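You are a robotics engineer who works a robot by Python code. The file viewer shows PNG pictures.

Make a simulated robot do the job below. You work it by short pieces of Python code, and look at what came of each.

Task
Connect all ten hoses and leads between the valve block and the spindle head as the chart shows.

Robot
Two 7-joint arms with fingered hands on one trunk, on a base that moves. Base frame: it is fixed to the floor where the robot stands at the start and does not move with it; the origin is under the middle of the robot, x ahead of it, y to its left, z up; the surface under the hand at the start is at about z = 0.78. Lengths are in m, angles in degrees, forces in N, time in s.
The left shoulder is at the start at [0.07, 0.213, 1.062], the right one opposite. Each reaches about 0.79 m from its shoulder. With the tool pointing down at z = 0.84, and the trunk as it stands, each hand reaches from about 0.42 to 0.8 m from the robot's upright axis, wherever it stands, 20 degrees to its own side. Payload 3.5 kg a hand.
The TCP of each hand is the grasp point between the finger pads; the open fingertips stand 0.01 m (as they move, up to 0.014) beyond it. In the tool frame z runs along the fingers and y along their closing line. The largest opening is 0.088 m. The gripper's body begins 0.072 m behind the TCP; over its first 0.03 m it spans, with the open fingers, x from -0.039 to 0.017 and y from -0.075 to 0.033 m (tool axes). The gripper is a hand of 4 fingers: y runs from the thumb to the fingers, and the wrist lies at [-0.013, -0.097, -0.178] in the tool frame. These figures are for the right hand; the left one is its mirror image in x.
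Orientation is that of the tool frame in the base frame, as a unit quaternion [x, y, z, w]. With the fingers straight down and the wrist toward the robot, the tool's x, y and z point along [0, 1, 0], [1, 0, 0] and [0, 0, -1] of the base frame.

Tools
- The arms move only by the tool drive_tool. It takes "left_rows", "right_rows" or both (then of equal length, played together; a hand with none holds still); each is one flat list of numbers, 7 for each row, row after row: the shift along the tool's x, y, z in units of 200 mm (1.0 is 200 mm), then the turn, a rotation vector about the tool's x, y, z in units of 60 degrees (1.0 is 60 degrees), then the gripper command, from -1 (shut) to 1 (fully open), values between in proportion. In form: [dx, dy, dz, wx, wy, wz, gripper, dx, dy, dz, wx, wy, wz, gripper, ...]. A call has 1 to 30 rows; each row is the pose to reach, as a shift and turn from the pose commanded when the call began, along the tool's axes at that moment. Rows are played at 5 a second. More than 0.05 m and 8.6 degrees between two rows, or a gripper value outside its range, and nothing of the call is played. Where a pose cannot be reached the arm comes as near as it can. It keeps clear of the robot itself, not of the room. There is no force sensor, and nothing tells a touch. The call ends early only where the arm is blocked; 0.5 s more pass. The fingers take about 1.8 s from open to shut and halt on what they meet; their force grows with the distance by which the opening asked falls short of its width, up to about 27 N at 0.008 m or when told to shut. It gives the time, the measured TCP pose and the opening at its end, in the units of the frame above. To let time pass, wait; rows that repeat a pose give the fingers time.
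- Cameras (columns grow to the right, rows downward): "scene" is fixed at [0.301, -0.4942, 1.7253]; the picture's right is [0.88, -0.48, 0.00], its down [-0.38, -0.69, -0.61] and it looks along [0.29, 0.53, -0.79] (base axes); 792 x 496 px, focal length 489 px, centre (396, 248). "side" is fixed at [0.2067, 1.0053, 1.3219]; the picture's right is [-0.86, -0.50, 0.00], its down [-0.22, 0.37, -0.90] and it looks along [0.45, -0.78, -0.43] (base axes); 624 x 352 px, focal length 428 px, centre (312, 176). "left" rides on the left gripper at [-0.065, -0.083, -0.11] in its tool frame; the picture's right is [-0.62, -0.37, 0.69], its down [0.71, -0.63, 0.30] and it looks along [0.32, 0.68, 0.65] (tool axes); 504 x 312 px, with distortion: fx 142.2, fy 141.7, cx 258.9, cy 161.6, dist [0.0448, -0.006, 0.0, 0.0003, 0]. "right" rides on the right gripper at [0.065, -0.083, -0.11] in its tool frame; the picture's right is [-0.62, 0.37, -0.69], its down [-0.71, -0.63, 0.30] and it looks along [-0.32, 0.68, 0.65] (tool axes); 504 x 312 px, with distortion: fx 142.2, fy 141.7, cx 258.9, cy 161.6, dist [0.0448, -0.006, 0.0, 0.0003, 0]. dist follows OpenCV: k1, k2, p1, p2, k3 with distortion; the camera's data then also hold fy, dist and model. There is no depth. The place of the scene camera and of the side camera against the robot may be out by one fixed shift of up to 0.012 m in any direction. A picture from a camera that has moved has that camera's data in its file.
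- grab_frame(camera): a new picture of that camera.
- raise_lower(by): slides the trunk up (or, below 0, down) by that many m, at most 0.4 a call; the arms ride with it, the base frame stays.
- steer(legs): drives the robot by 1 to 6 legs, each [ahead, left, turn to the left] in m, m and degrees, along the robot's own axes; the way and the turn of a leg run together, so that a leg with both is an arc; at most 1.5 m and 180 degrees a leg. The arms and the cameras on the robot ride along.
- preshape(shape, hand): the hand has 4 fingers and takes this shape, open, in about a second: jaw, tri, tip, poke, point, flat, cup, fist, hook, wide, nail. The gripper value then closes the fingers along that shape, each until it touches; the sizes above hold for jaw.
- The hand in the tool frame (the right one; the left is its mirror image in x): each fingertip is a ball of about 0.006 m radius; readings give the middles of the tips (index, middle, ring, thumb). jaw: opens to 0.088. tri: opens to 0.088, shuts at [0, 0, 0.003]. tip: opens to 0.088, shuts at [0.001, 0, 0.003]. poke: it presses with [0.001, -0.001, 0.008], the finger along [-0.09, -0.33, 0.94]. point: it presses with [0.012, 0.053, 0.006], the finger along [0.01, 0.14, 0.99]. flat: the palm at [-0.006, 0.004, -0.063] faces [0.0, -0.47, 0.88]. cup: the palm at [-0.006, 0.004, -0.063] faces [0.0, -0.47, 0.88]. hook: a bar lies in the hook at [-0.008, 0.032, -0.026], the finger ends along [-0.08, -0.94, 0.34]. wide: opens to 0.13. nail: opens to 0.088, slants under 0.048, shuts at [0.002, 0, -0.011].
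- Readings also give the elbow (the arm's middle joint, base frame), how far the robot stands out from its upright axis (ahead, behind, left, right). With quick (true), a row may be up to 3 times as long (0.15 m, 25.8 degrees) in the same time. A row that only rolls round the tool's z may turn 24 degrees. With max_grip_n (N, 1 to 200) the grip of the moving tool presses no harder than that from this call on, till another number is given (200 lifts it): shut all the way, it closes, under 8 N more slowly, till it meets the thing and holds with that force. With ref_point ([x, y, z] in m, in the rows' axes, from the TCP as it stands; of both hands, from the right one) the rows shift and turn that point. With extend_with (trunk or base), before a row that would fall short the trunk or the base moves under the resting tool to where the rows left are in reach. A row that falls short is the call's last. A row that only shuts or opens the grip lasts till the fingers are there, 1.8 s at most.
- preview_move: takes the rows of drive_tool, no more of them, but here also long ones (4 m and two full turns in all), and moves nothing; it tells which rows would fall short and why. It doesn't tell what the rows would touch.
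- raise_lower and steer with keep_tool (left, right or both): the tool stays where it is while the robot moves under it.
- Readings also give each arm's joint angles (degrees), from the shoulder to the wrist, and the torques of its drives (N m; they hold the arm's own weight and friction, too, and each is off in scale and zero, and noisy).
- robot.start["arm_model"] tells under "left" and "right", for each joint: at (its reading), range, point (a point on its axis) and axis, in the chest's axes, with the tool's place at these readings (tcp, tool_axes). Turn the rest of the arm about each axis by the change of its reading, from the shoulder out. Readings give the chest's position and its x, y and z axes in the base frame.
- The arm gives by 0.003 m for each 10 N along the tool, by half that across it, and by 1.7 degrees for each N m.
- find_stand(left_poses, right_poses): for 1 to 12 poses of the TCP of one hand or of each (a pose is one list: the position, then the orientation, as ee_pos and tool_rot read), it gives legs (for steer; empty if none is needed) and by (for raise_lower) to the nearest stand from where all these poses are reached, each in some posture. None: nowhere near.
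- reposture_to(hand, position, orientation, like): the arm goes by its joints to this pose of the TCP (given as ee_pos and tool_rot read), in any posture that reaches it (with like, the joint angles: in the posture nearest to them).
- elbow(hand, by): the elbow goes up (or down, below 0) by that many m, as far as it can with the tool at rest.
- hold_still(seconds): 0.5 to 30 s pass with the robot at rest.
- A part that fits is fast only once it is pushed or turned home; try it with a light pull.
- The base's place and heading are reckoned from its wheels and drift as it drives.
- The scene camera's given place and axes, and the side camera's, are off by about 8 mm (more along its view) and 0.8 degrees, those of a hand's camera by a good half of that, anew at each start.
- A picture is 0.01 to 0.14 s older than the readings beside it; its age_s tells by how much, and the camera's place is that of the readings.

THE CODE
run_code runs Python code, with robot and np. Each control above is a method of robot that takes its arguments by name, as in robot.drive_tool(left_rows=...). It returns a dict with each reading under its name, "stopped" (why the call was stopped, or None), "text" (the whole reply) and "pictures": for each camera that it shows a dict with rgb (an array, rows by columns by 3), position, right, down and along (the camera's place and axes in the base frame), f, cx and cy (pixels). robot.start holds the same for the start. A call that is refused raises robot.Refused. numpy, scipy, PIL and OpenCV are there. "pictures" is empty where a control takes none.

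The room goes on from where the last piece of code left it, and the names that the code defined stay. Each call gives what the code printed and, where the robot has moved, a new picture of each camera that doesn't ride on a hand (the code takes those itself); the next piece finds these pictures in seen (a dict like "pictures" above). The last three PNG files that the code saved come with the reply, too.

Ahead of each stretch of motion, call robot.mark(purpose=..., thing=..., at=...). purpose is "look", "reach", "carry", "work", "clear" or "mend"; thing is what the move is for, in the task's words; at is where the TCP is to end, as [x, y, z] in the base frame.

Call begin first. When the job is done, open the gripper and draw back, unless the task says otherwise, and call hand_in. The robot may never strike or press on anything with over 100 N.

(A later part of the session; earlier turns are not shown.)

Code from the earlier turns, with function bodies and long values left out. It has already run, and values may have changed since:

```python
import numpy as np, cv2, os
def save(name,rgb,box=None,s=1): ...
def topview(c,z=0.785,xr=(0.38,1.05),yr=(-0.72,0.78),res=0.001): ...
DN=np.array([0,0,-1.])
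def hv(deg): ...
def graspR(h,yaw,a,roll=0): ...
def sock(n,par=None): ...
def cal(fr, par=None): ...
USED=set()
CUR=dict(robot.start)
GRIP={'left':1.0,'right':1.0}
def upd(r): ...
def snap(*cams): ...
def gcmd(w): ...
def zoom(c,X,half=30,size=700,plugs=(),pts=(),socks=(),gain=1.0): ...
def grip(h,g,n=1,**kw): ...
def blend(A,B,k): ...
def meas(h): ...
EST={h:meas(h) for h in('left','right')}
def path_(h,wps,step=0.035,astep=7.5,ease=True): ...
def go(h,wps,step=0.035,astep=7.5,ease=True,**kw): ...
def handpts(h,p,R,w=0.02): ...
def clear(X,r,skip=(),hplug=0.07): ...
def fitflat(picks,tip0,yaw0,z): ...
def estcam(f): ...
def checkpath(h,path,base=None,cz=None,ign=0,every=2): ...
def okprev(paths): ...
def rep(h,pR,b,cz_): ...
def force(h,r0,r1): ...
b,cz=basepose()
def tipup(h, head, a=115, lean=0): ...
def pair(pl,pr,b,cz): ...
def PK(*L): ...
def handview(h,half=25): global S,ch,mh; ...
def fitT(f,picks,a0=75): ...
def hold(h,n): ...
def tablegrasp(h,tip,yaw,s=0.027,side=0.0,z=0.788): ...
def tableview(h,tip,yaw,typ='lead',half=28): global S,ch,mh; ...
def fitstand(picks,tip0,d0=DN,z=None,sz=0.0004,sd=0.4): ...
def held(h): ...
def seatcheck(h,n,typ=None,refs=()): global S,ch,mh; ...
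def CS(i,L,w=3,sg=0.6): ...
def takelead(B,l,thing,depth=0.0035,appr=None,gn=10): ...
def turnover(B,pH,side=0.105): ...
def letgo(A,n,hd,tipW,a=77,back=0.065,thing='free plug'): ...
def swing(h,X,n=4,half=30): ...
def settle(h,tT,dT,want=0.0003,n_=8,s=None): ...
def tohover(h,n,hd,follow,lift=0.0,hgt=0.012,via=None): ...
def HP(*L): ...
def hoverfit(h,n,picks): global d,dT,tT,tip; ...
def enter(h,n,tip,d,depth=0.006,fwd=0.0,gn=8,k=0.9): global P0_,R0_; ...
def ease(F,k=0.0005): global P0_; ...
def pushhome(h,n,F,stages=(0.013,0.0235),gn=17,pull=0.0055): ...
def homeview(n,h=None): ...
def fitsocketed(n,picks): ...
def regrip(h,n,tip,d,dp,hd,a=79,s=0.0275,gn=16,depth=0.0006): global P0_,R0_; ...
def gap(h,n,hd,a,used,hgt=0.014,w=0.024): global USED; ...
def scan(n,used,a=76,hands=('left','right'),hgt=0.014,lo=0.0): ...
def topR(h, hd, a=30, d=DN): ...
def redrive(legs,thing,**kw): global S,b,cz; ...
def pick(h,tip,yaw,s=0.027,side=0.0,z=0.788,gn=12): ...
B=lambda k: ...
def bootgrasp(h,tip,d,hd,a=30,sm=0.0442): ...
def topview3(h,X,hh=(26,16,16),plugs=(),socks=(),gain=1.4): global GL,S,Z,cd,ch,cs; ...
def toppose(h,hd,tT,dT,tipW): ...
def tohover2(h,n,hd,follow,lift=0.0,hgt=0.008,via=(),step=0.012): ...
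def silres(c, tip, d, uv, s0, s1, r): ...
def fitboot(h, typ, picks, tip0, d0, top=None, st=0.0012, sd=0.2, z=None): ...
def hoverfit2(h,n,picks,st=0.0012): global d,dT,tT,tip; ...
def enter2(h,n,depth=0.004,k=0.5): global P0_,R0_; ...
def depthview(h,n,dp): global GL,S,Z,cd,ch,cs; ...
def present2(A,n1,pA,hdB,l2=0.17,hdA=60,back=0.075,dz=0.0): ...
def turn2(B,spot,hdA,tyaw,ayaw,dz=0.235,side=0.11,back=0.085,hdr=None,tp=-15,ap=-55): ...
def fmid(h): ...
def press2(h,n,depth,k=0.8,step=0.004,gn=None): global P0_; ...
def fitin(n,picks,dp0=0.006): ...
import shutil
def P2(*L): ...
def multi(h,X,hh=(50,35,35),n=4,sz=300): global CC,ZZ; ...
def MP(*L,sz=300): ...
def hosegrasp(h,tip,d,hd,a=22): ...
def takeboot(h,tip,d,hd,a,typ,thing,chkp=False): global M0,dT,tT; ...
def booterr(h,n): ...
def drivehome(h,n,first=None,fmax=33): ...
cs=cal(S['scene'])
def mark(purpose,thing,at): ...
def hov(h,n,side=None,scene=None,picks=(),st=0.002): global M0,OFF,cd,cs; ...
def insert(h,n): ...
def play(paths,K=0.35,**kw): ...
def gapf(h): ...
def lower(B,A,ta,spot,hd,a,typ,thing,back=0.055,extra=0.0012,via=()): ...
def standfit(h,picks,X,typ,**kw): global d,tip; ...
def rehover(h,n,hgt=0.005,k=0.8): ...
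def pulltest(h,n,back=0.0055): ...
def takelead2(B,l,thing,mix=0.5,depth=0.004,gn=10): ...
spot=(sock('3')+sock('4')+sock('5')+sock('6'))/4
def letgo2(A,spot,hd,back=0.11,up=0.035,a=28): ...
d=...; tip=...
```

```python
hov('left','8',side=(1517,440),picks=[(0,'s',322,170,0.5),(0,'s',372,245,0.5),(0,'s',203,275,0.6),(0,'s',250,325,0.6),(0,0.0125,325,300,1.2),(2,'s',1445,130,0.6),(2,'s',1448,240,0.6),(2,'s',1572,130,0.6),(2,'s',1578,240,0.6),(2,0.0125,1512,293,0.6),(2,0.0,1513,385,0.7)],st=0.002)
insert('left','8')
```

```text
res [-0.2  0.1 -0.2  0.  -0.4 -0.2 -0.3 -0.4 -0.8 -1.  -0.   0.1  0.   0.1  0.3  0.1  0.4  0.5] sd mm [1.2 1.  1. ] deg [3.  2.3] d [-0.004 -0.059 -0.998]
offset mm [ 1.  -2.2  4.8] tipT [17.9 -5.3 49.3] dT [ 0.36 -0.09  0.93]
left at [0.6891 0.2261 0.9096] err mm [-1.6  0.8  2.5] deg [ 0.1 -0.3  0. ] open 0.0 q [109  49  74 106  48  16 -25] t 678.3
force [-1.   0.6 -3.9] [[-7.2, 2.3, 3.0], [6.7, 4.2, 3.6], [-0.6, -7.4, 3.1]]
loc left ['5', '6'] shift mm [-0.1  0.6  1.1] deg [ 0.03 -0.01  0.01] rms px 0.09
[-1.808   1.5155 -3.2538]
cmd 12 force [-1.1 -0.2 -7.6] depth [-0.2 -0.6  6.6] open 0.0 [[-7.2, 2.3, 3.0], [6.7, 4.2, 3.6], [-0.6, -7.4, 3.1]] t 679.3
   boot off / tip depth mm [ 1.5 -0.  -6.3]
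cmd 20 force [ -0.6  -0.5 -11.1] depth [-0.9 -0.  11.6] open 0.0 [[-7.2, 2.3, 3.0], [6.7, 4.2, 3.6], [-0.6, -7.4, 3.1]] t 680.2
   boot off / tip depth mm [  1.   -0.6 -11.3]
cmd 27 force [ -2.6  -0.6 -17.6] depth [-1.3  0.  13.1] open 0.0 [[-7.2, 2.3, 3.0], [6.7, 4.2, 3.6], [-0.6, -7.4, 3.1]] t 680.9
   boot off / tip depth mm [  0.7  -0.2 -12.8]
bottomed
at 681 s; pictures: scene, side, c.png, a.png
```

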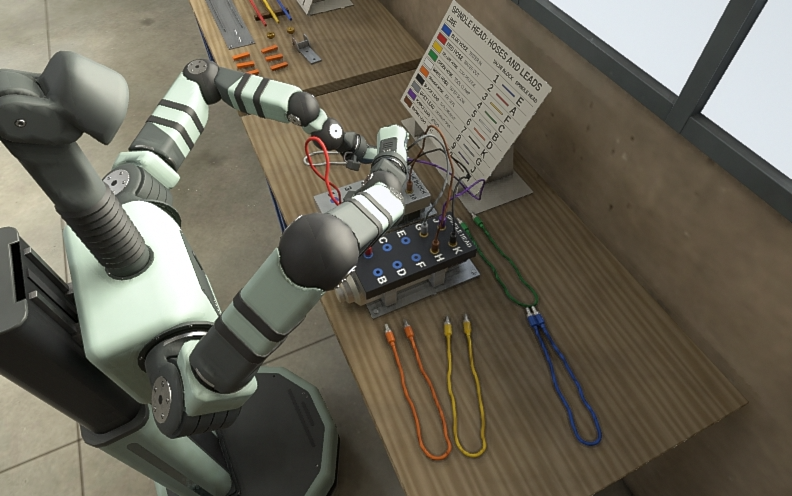

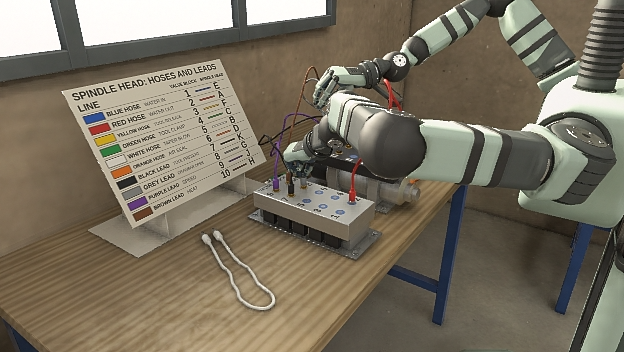

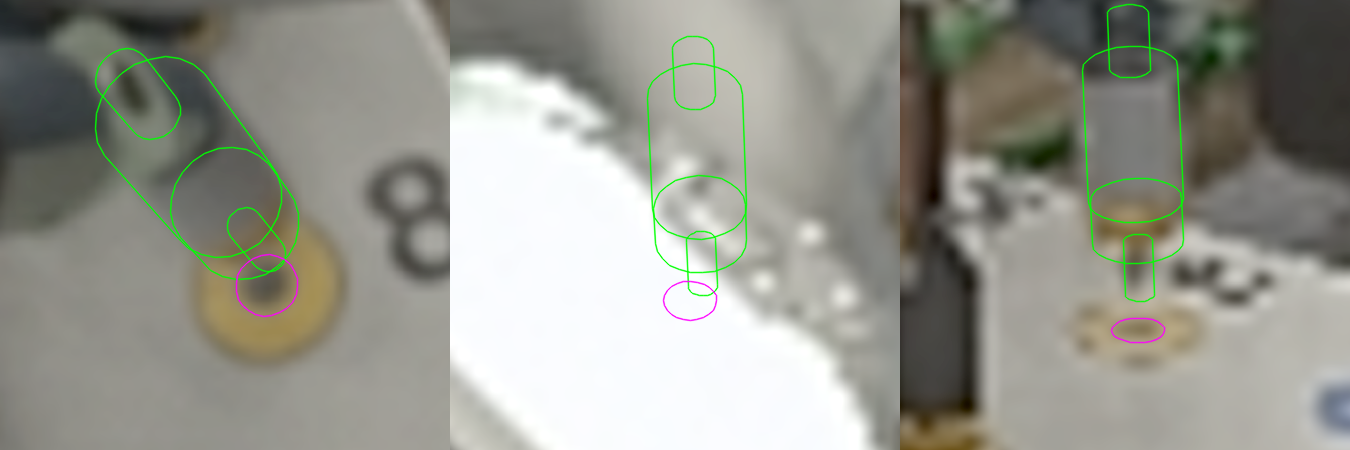

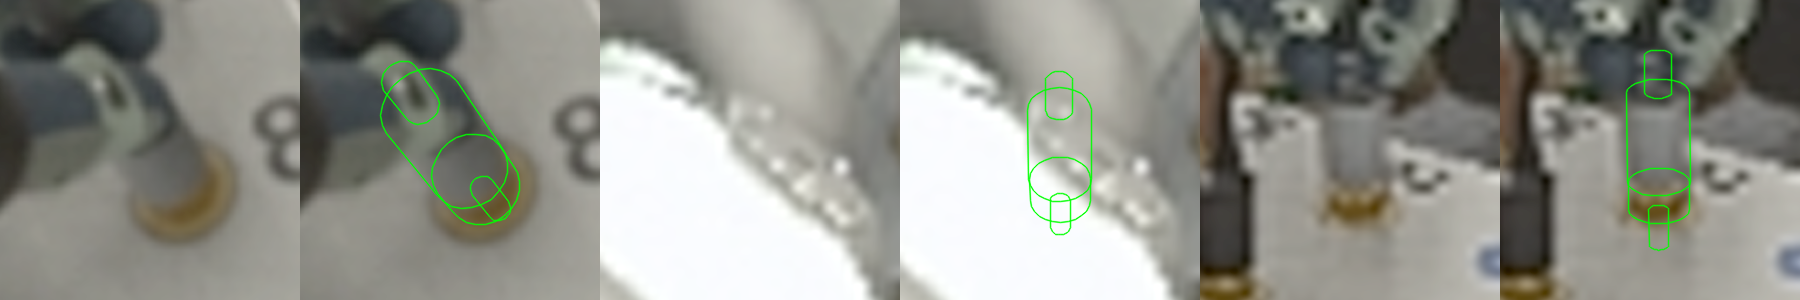

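```python
pulltest('left','8')
save('b.png',topview(cs,z=0.785,xr=(0.45,0.98),yr=(-0.52,0.2),res=0.0005))
```

```text
cmd 7 force [-1.9  1.1  4.4] depth [ 0.1 -1.1 10.7] open 0.0 [[-7.2, 2.3, 3.0], [6.7, 4.2, 3.6], [-0.6, -7.4, 3.1]] t 681.8
[ -0.863    0.9994 -10.4227]
at 682 s; pictures: scene, side, a.png, b.png
```

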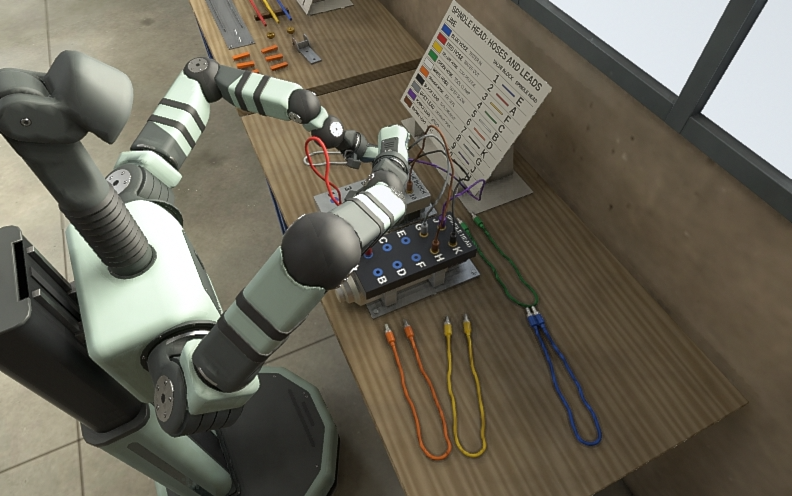

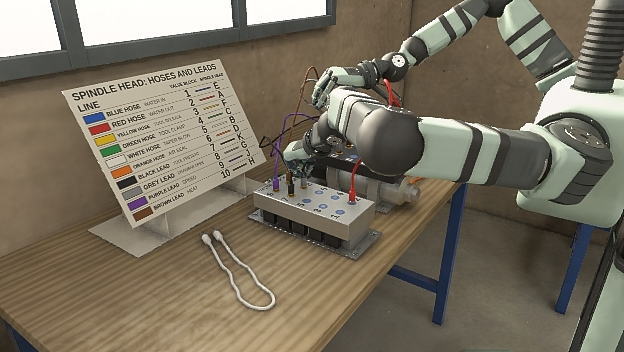

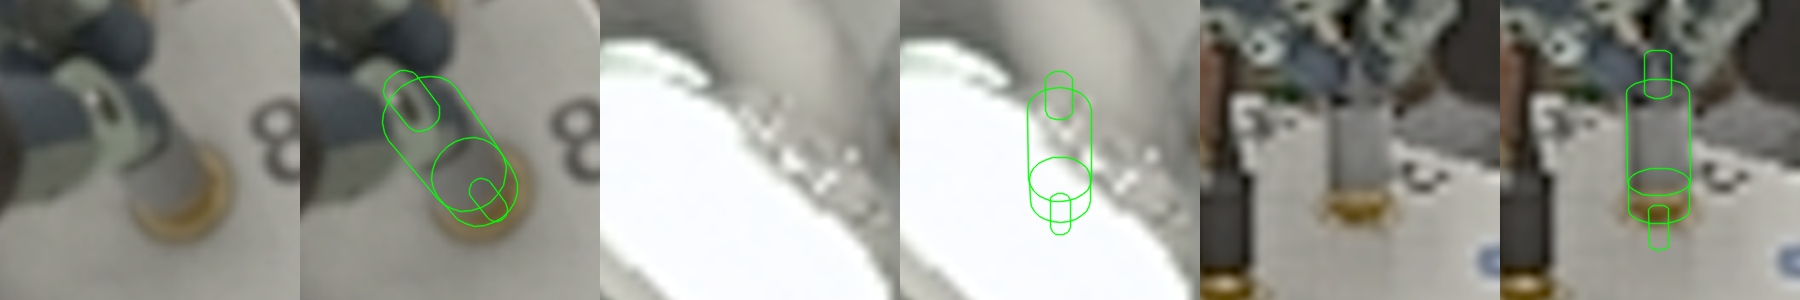

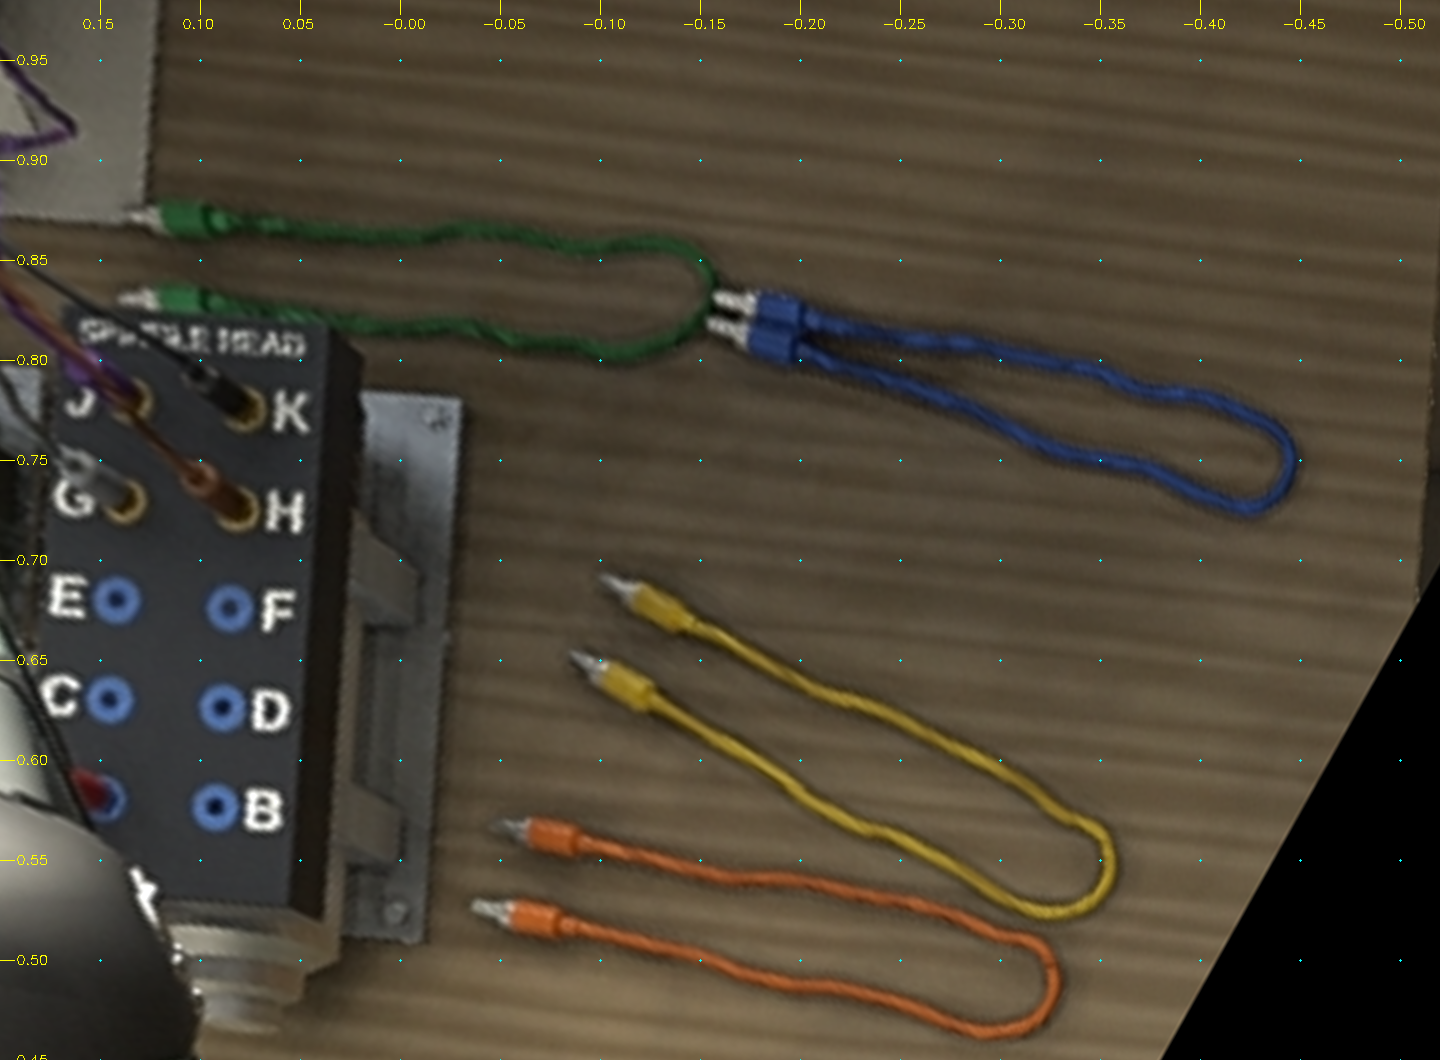

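```python
USED.add('8'); pL,RL=EST['left']; pR,RR=EST['right']
def both(gl,gr):
    upd(robot.drive_tool(left_rows=[0,0,0,0,0,0,gl],right_rows=[0,0,0,0,0,0,gr])); GRIP['left']=gl; GRIP['right']=gr; print(CUR['left_opening'],CUR['right_opening'])
mark('clear','grey lead',pL+[-0.06,0.13,0.07]); both(gcmd(0.02),gcmd(0.032))
RW=topR('left',-70,24); pb=path_('left',[(pL+[-0.006,0.016,0.014],RL,None),(pL+[-0.04,0.07,0.05],None,None),(np.array([0.61,0.37,0.98]),RW,gcmd(0.028))],step=0.024)
Xc=np.array([0.806,-0.080,0.785]); Rc=graspR('right',84,90)
pa=path_('right',[(pR-0.04*RR[:,2],RR,None),(np.array([0.66,0.07,1.16]),blend((pR,RR),(pR,Rc),0.25)[1],None),(np.array([0.71,-0.08,1.08]),blend((pR,RR),(pR,Rc),0.75)[1],None),(np.array([0.79,-0.09,0.93]),Rc,None),(Xc+[0,0,0.05],Rc,gcmd(0.024))],step=0.034)
checkpath('left',pb,ign=11); checkpath('right',pa); P={'left':pb,'right':pa}
if okprev(P):
    mark('reach','green hose',Xc); play(P); S=snap(); ch=estcam(S['right']); cs=cal(S['scene']); z1=zoom(ch,Xc,45,700,gain=1.5,pts=[Xc,Xc+0.02*hv(84),Xc-0.02*hv(84)]); save('a.png',z1[0])
```

```text
0.0208 0.0353
left rows 10 min margin 17 ikerr 0.000 closest 0.033 ('th2', '8', 0)
right rows 20 min margin 18 ikerr 0.000 closest -0.013 ('cam', 'K', 19)
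left at [0.6092 0.3706 0.9805] err mm [-0.8  0.6  0.5] deg [ 0.2 -0.1  0. ] open 0.0274 q [127  73  78 117  71   6 -17] t 687.9
right at [ 0.8069 -0.0804  0.835 ] err mm [ 0.9 -0.4  0. ] deg [-0.2 -0.2  0. ] open 0.0234 q [115   0  17  62  21 -14  -4] t 687.9
at 688 s; pictures: scene, side, a.png
```

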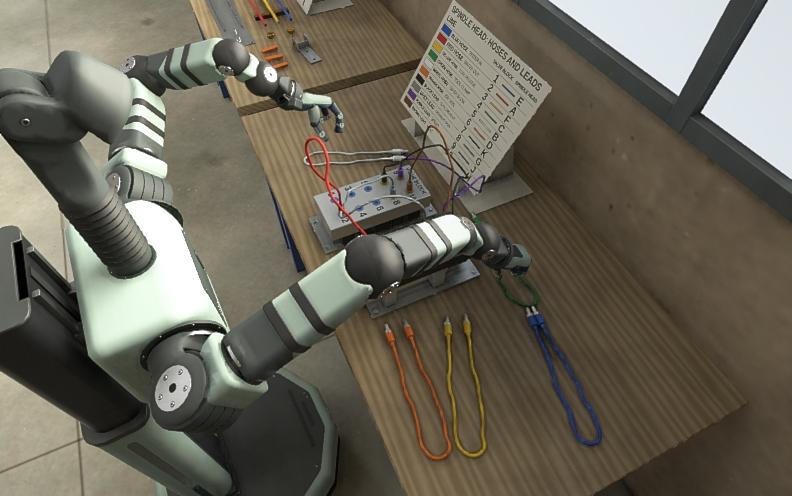

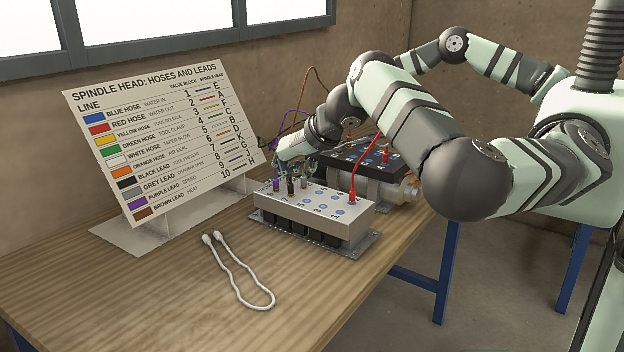

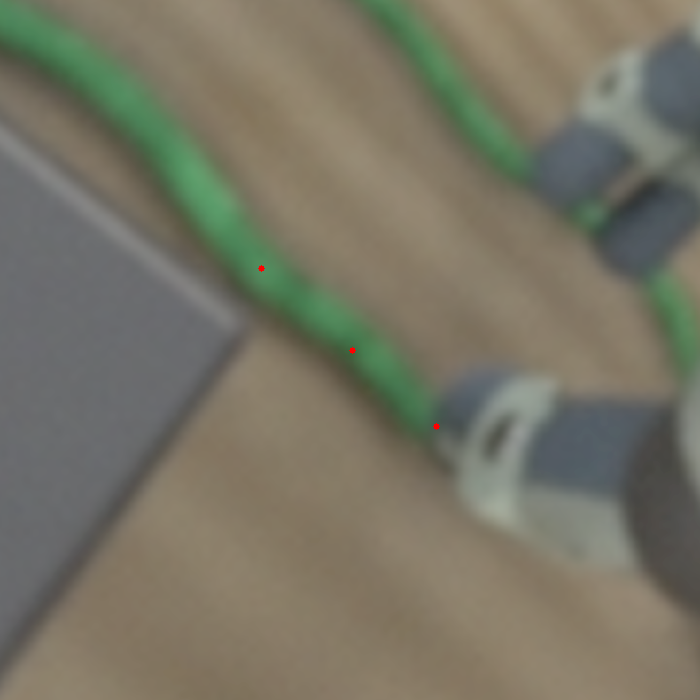

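```python
Xc=np.array([0.8025,-0.113,0.785]); Rc=graspR('right',100,90)
pa=path_('right',[(Xc+[0,0,0.04],Rc,gcmd(0.024))],step=0.015); Xh,r=handpts('right',Xc+[0,0,0.003],Rc,0.024); print(clear(Xh,r)[:8])
mark('reach','green hose',Xc); play({'right':pa}); S=snap(); ch=estcam(S['right']); cs=cal(S['scene']); cd=cal(S['side']); z1=zoom(ch,Xc,45,600,gain=1.5,pts=[Xc,Xc+0.015*hv(100),Xc-0.015*hv(100)])
save('a.png',np.hstack([z1[0],zoom(ch,sock('K')+[0,0,0.02],50,600,gain=1.4)[0],zoom(cs,np.array([0.63,0.17,0.95]),70,600,gain=1.3)[0]]))
save('b.png',np.hstack([cv2.resize(S['left']['rgb'],None,fx=1.7,fy=1.7),cv2.resize(S['right']['rgb'],None,fx=1.7,fy=1.7)]))
```

```text
[(np.float64(-0.0029999999999999792), 'idx', 'table'), (np.float64(-0.0029999999999999792), 'mid', 'table'), (np.float64(-0.0029999999999999792), 'th', 'table'), (np.float64(0.010000000000000035), 'th1', 'table'), (np.float64(0.011000000000000034), 'idx1', 'table'), (np.float64(0.0180466073257592), 'cam', 'spindle'), (np.float64(0.027000000000000045), 'ringA', 'table'), (np.float64(0.029000000000000047), 'idx2', 'table')]
right at [ 0.8029 -0.1134  0.8247] err mm [ 0.4 -0.4 -0.3] deg [-0.2  0.1  0. ] open 0.024 q [115   8  14  64   6 -16 -20] t 689.1
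at 689 s; pictures: scene, side, a.png, b.png
```

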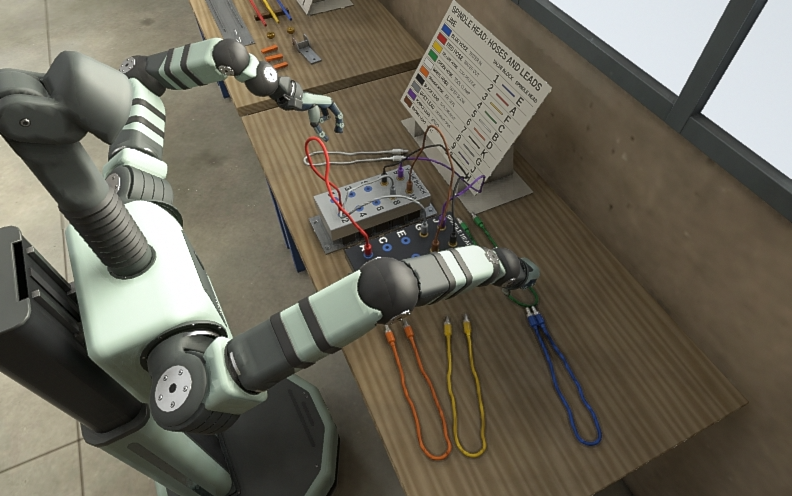

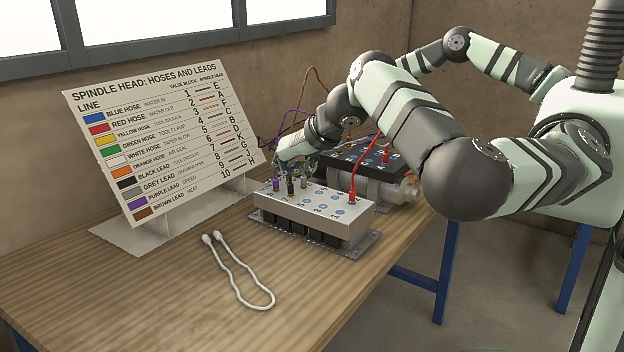

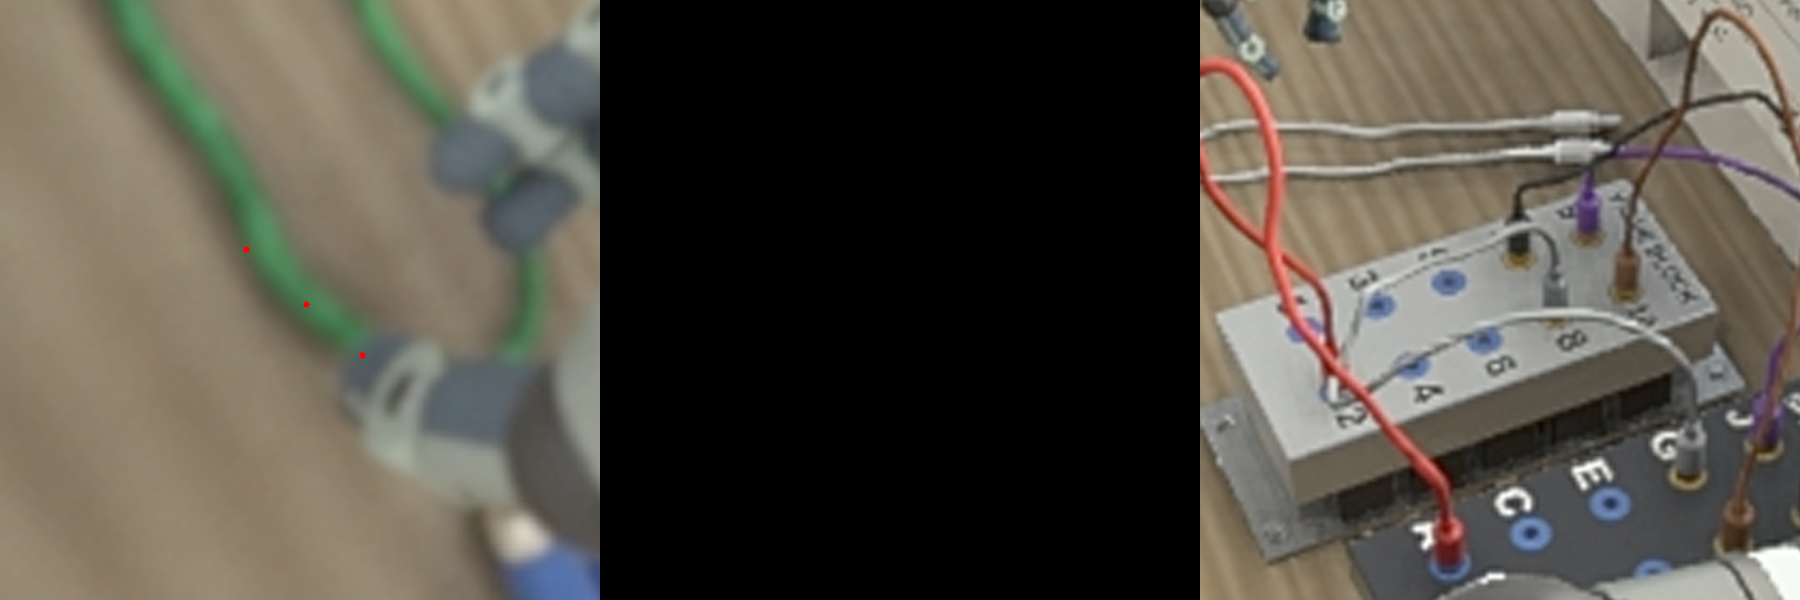

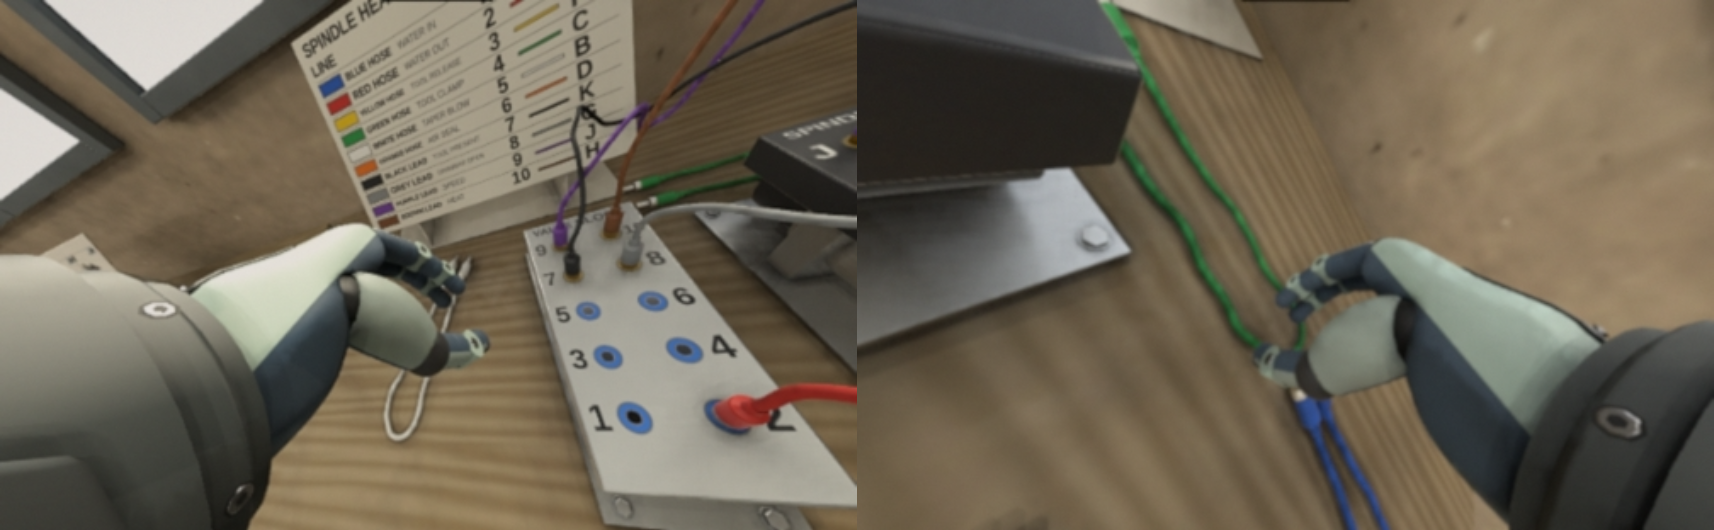

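```python
pg=Xc+[0.001,0,0]; pg[2]=0.7872; r0=dict(CUR)
go('right',[(pg+[0,0,0.012],Rc,None),(pg,Rc,gcmd(0.02))],step=0.014,K=0); print('force',force('right',r0,CUR)[0])
grip('right',-1,n=2,max_grip_n=6); print(CUR['right_fingertips'],gapf('right'))
R2=graspR('right',78,90)
pa=path_('right',[(pg+[0,-0.012,0.022],Rc,None),(np.array([0.795,-0.20,0.825]),None,None),(np.array([0.745,-0.31,0.818]),R2,None),(np.array([0.735,-0.335,0.80]),R2,None)],step=0.022)
if okprev({'right':pa}):
    mark('carry','green hose',pa[-1][0]); play({'right':pa}); print(CUR['right_fingertips'],gapf('right'))
    S=snap(); cs=cal(S['scene']); save('a.png',topview(cs,z=0.785,xr=(0.6,0.95),yr=(-0.5,0.2),res=0.0005))
```

```text
right at [ 0.8047 -0.1121  0.7891] err mm [1.2 0.9 1.9] deg [ 0.1 -0.1 -0. ] open 0.0206 q [110   8  13  61   5 -13 -20] t 690.6
force [-1.  -0.  -2.7]
right open 0.0037 tips [[0.008, 0.0082, 0.0043], [-0.0001, -0.0106, 0.0021]] t 691.5
[[0.008, 0.0082, 0.0043], [-0.0069, 0.0057, 0.0039], [-0.0208, -0.0061, -0.0459], [-0.0001, -0.0106, 0.0021]] 17.6
right at [ 0.7351 -0.3353  0.7991] err mm [ 0.1 -0.3 -0.9] deg [ 0.4 -0.   0.1] open 0.0 q [121  30   3  76   6  -6 -21] t 695.3
[[0.0068, -0.0035, 0.0017], [-0.0069, 0.0028, 0.0056], [-0.0213, -0.0035, -0.0562], [-0.0004, -0.0067, 0.0026]] 6.4
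at 695 s; pictures: scene, side, a.png
```

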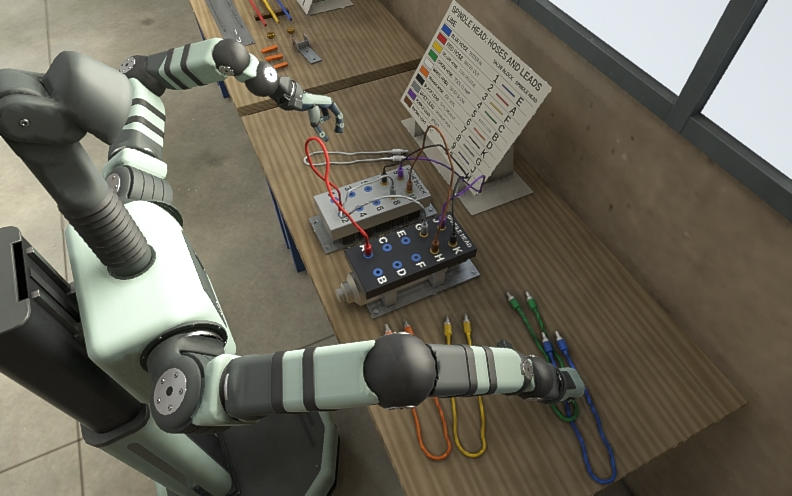

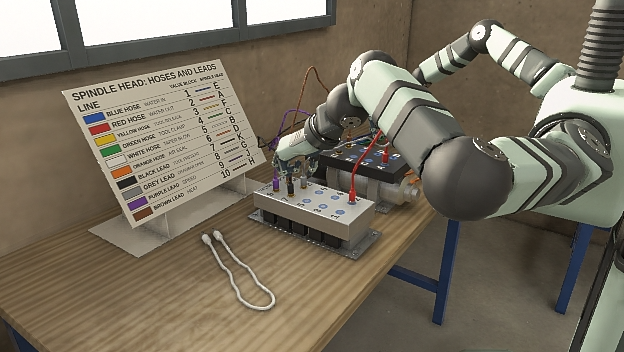

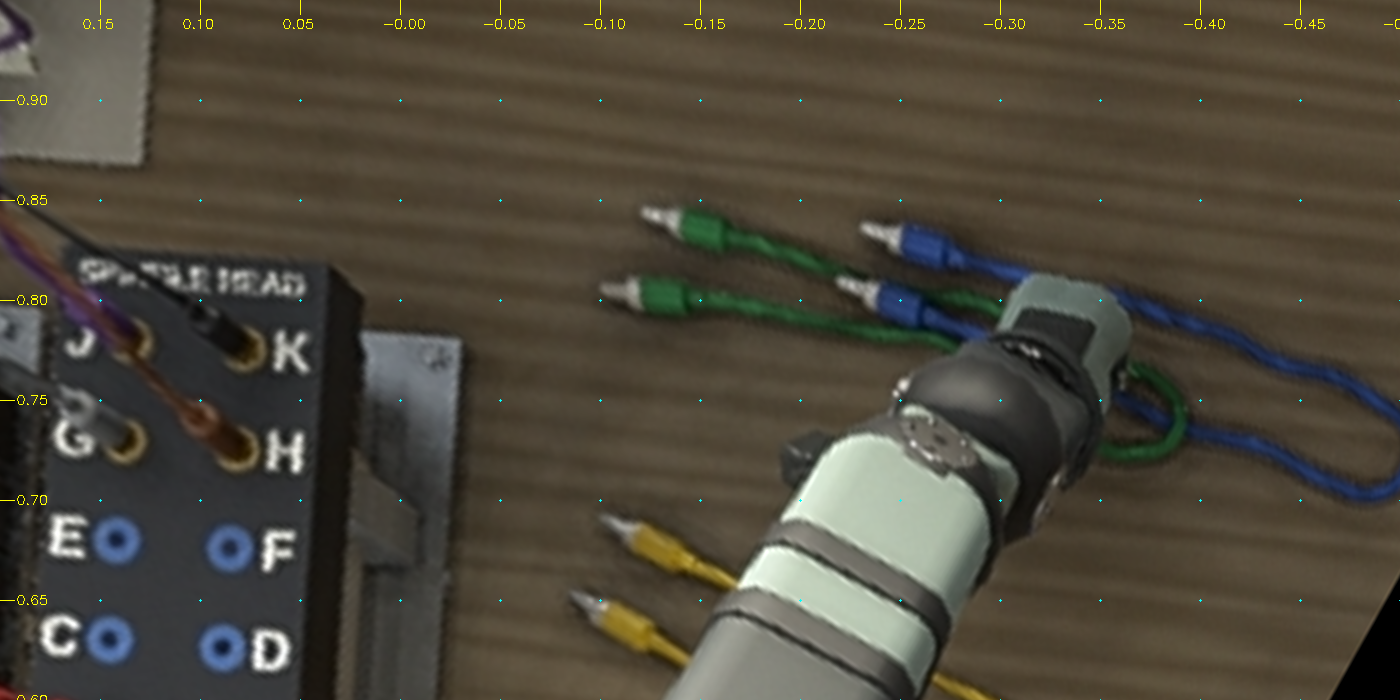

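```python
tg1=np.array([0.805,-0.100,0.7885]); yg1=86
pg,Rg=tablegrasp('right',tg1,yg1,0.0325); Xh,r=handpts('right',pg,Rg,0.026); print([c for c in clear(Xh,r) if c[2]!='table'][:2])
mark('reach','green hose',pg); grip('right',gcmd(0.024)); p,R=EST['right']
pa=path_('right',[(p+[0.003,0.01,0.04],None,None),(pg+[-0.01,-0.04,0.055],Rg,None),(pg+[0,-0.008,0.045],Rg,gcmd(0.026))],step=0.03)
if checkpath('right',pa,ign=11)>0.005 and okprev({'right':pa}):
    play({'right':pa}); tableview('right',tg1,yg1,'hose',half=34); save('b.png',zoom(cal(S['scene']),np.array([0.78,-0.3,0.785]),70,800,gain=1.5)[0])
```

```text
[(np.float64(0.013285175775033683), 'cam', 'spindle'), (np.float64(0.03863775628170318), 'cam', 'K')]
right open 0.0247 tips [[0.0079, 0.0177, 0.0029], [0.0002, -0.0185, 0.0019]] t 696.5
right rows 10 min margin 33 ikerr 0.000 closest 0.048 ('cam', 'spindle', 9)
right at [ 0.8035 -0.1394  0.8337] err mm [0.7 1.  0.7] deg [ 0.   0.2 -0.2] open 0.0263 q [117   7  14  65  15 -14 -10] t 699.6
at 700 s; pictures: scene, side, a.png, b.png
```

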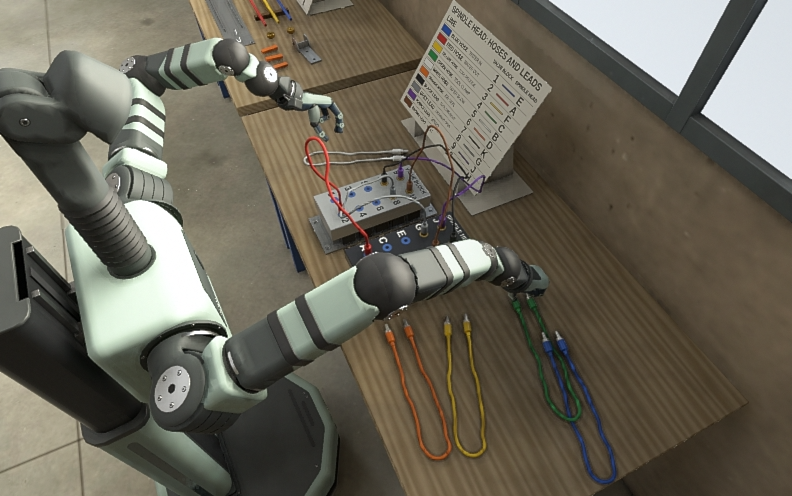

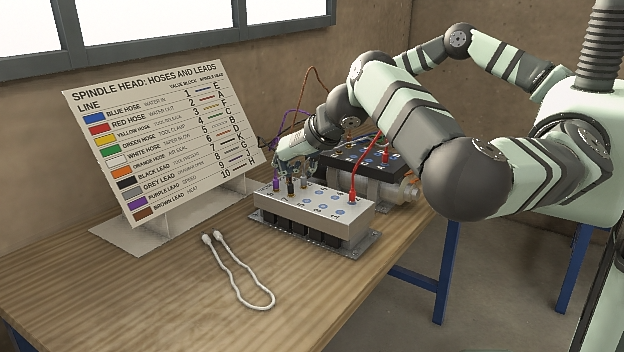

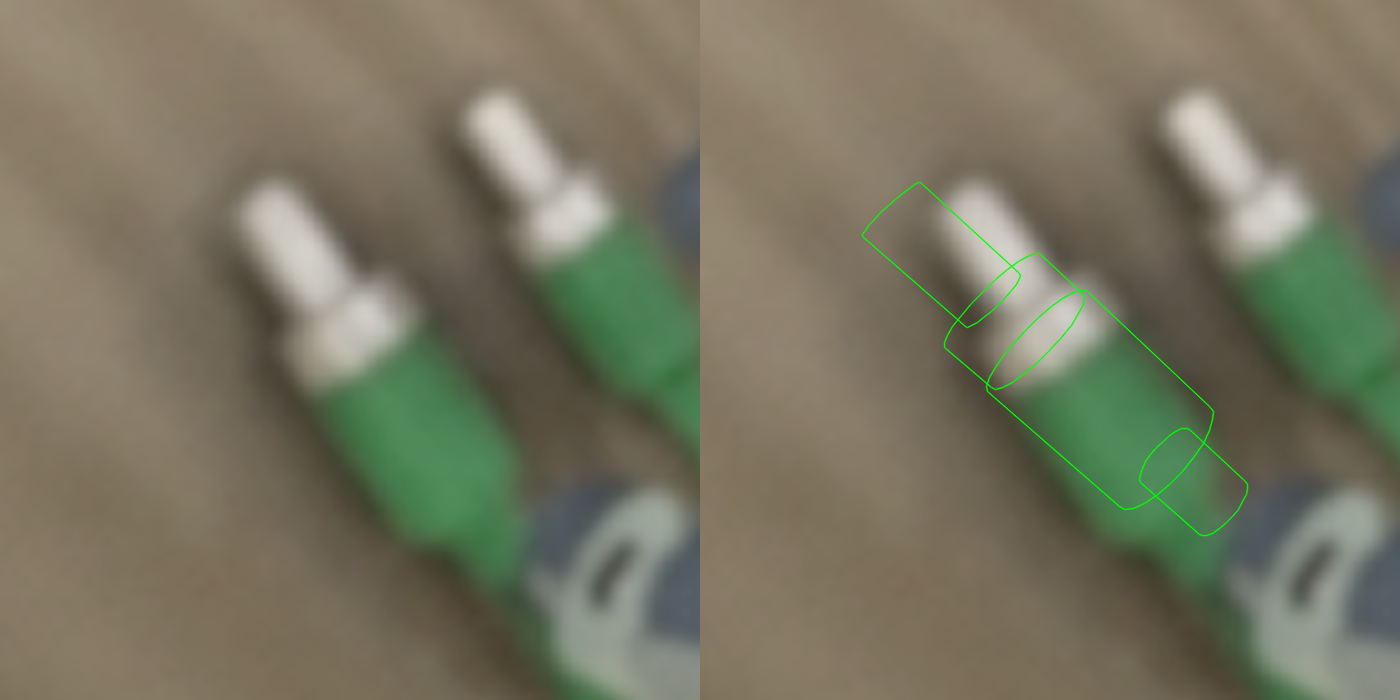

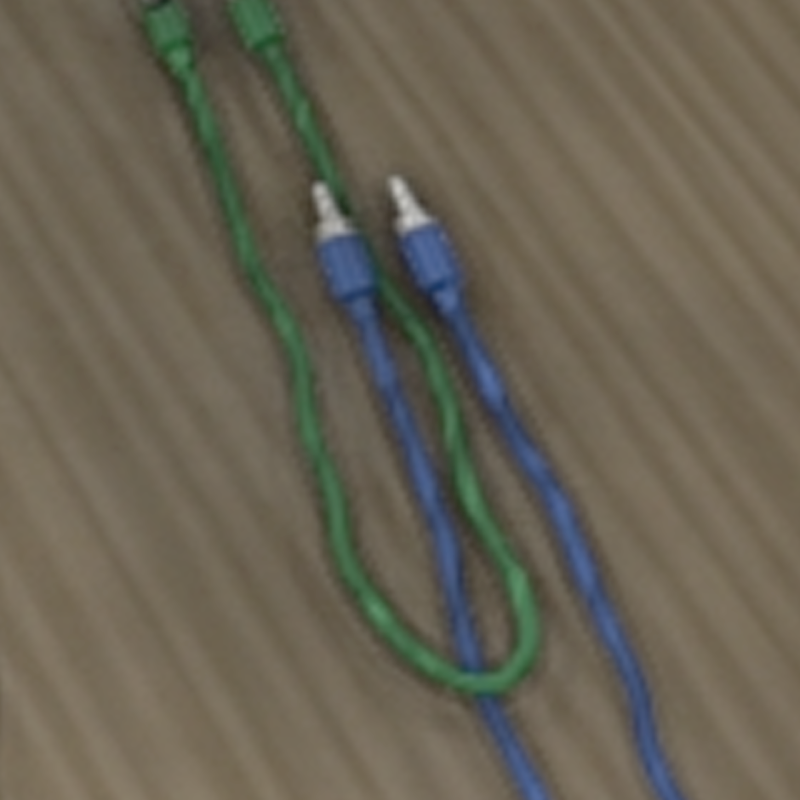

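```python
tg1,yg1=fitflat([(ch,0.0,mh((258,193)),0.5),(ch,0.022,mh((368,360)),0.5),(ch,0.043,mh((463,505)),0.7)],tg1,yg1,0.7885)
tg2,yg2=fitflat([(ch,0.0,mh((485,98)),0.5),(ch,0.022,mh((578,240)),0.5),(ch,0.043,mh((662,362)),0.7)],tg1,yg1,0.7885)
c1=tg1-0.0325*hv(yg1); c2=tg2-0.0325*hv(yg2); print((c2-c1)@hv(yg1-90),(c2-c1)@hv(yg1))
pg,Rg=tablegrasp('right',tg1,yg1,0.0325,-0.002,0.7865); Xh,r=handpts('right',pg,Rg,0.026); cl=[c for c in clear(Xh,r) if c[2]!='table'][0]; print(cl)
```

```text
flat [ 0.8111 -0.1051 70.991 ] [ 0.4  0.7 -0.5 -0.7 -0.1 -0. ]
flat [ 0.8416 -0.1206 73.0694] [ 0.2  0.5 -0.1 -0.6 -0.1  0.2]
0.035070329990196845 -0.004711704928688928
(np.float64(-0.004202136241301283), 'cam', 'spindle')
at 700 s; pictures: none, as the robot has not moved
```

```python
pg,Rg=tablegrasp('right',tg2,yg2,0.0325,0.002,0.7862); Rg=graspR('right',yg2+5,90); Xh,r=handpts('right',pg+[0,0,0.003],Rg,0.024); cl=[c for c in clear(Xh,r) if c[2]!='table'][0]; print(cl,rep('right',(pg,Rg),b,cz))
pa=path_('right',[(pg+[0,0,0.025],Rg,gcmd(0.0235)),(pg+[0,0,0.01],Rg,None),(pg,Rg,None)],step=0.014)
if cl[0]>0.008 and okprev({'right':pa}):
    r0=dict(CUR); mark('reach','green hose',pg); play({'right':pa},K=0); print(force('right',r0,CUR)[0],CUR['right_fingertips'])
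    grip('right',-1,n=3,max_grip_n=9); print(CUR['right_fingertips'],gapf('right'),meas('right')[0]); handview('right')
```

```text
(np.float64(0.01901116579103582), 'cam', 'spindle') m25 0.018 cam/spindle
right at [ 0.8355 -0.1515  0.7898] err mm [1.4 0.8 3.6] deg [ 0.  -0.1  0.2] open 0.0255 q [103   4  13  45  18 -19  -5] t 701.4
[-1.9 -0.3 -1. ] [[0.0079, 0.0177, 0.0029], [-0.0072, 0.0179, 0.0027], [-0.0209, -0.0061, -0.0472], [0.0001, -0.018, 0.0019]]
right open 0.0046 tips [[0.0067, 0.007, 0.0038], [0.0001, -0.0155, 0.0038]] t 702.5
[[0.0067, 0.007, 0.0038], [-0.007, 0.0075, 0.0035], [-0.0209, -0.0061, -0.0472], [0.0001, -0.0155, 0.0038]] 22.8 [ 0.8361 -0.1515  0.79  ]
at 703 s; pictures: scene, side, a.png
```

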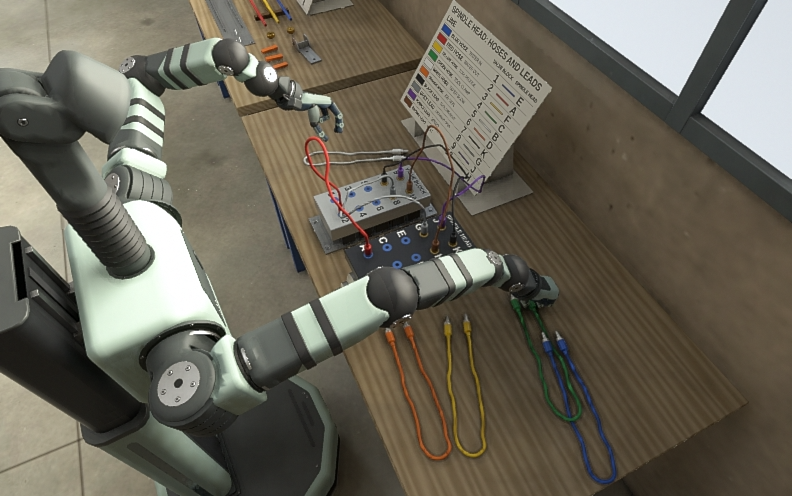

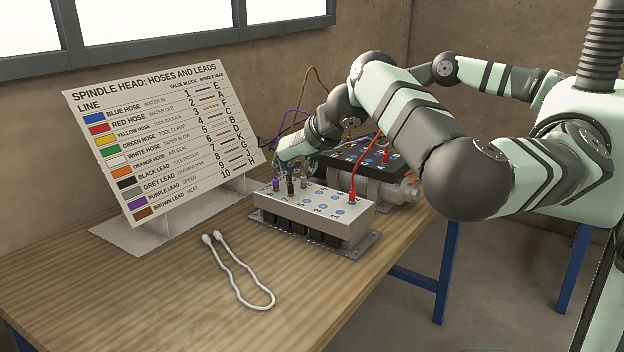

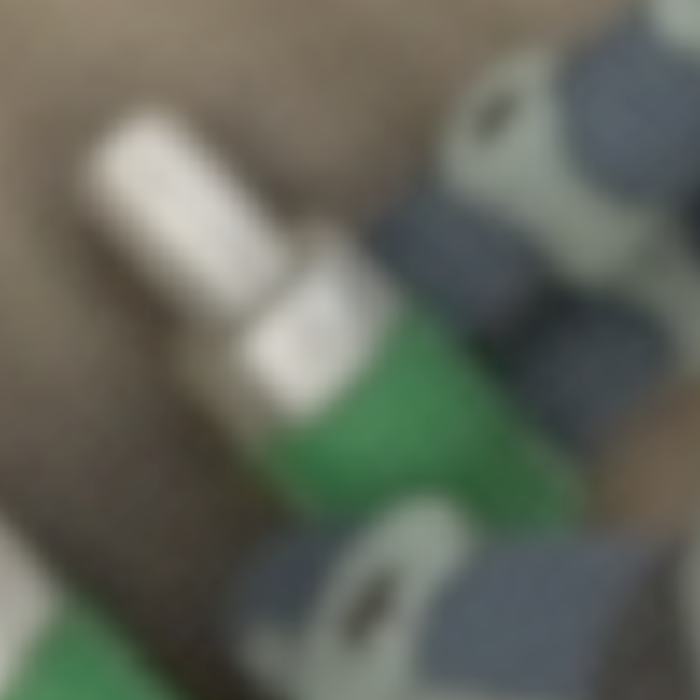

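```python
tT,dT=fitT(S['right'],[(0.0,mh((118,140)),0.5),(0.022,mh((325,378)),0.5)],a0=88)
p,R=EST['right']; R3=tipup('right',25,100); R4=tipup('right',35,92)
wp=[(p+[-0.002,-0.006,0.04],blend((p,R),(p,R3),0.06)[1],None),(np.array([0.80,-0.20,0.98]),blend((p,R),(p,R3),0.65)[1],None),(np.array([0.77,-0.205,1.15]),R3,None),(np.array([0.745,-0.18,1.325]),R4,None)]
pa=hold('right',1)+path_('right',wp,step=0.032,astep=7)
if checkpath('right',pa,ign=11)>0.005 and okprev({'right':pa}):
    mark('carry','green hose',wp[-1][0]); play({'right':pa}); print(CUR['right_fingertips'],gapf('right')); handview('right')
```

```text
res [-0.3  0.7  0.1  0.3  1.  -0.2 -1.3] tipT [31.5 -3.8  1. ] a 94 side 1 beyond [ 1.2 -0.   0.7] s [24.8 38.4 31.6]
right rows 23 min margin 27 ikerr 0.000 closest 0.018 ('cam', 'spindle', 0)
right at [ 0.7435 -0.1813  1.3246] err mm [-1.5 -1.3 -0.4] deg [ 0.2 -0.1  0.2] open 0.0074 q [160  41  45  91  34  16  47] t 707.6
[[0.0067, 0.0082, 0.004], [-0.0084, 0.0071, 0.0022], [-0.0216, -0.0028, -0.0548], [-0.0007, -0.0127, 0.003]] 20.4
at 709 s; pictures: scene, side, a.png
```

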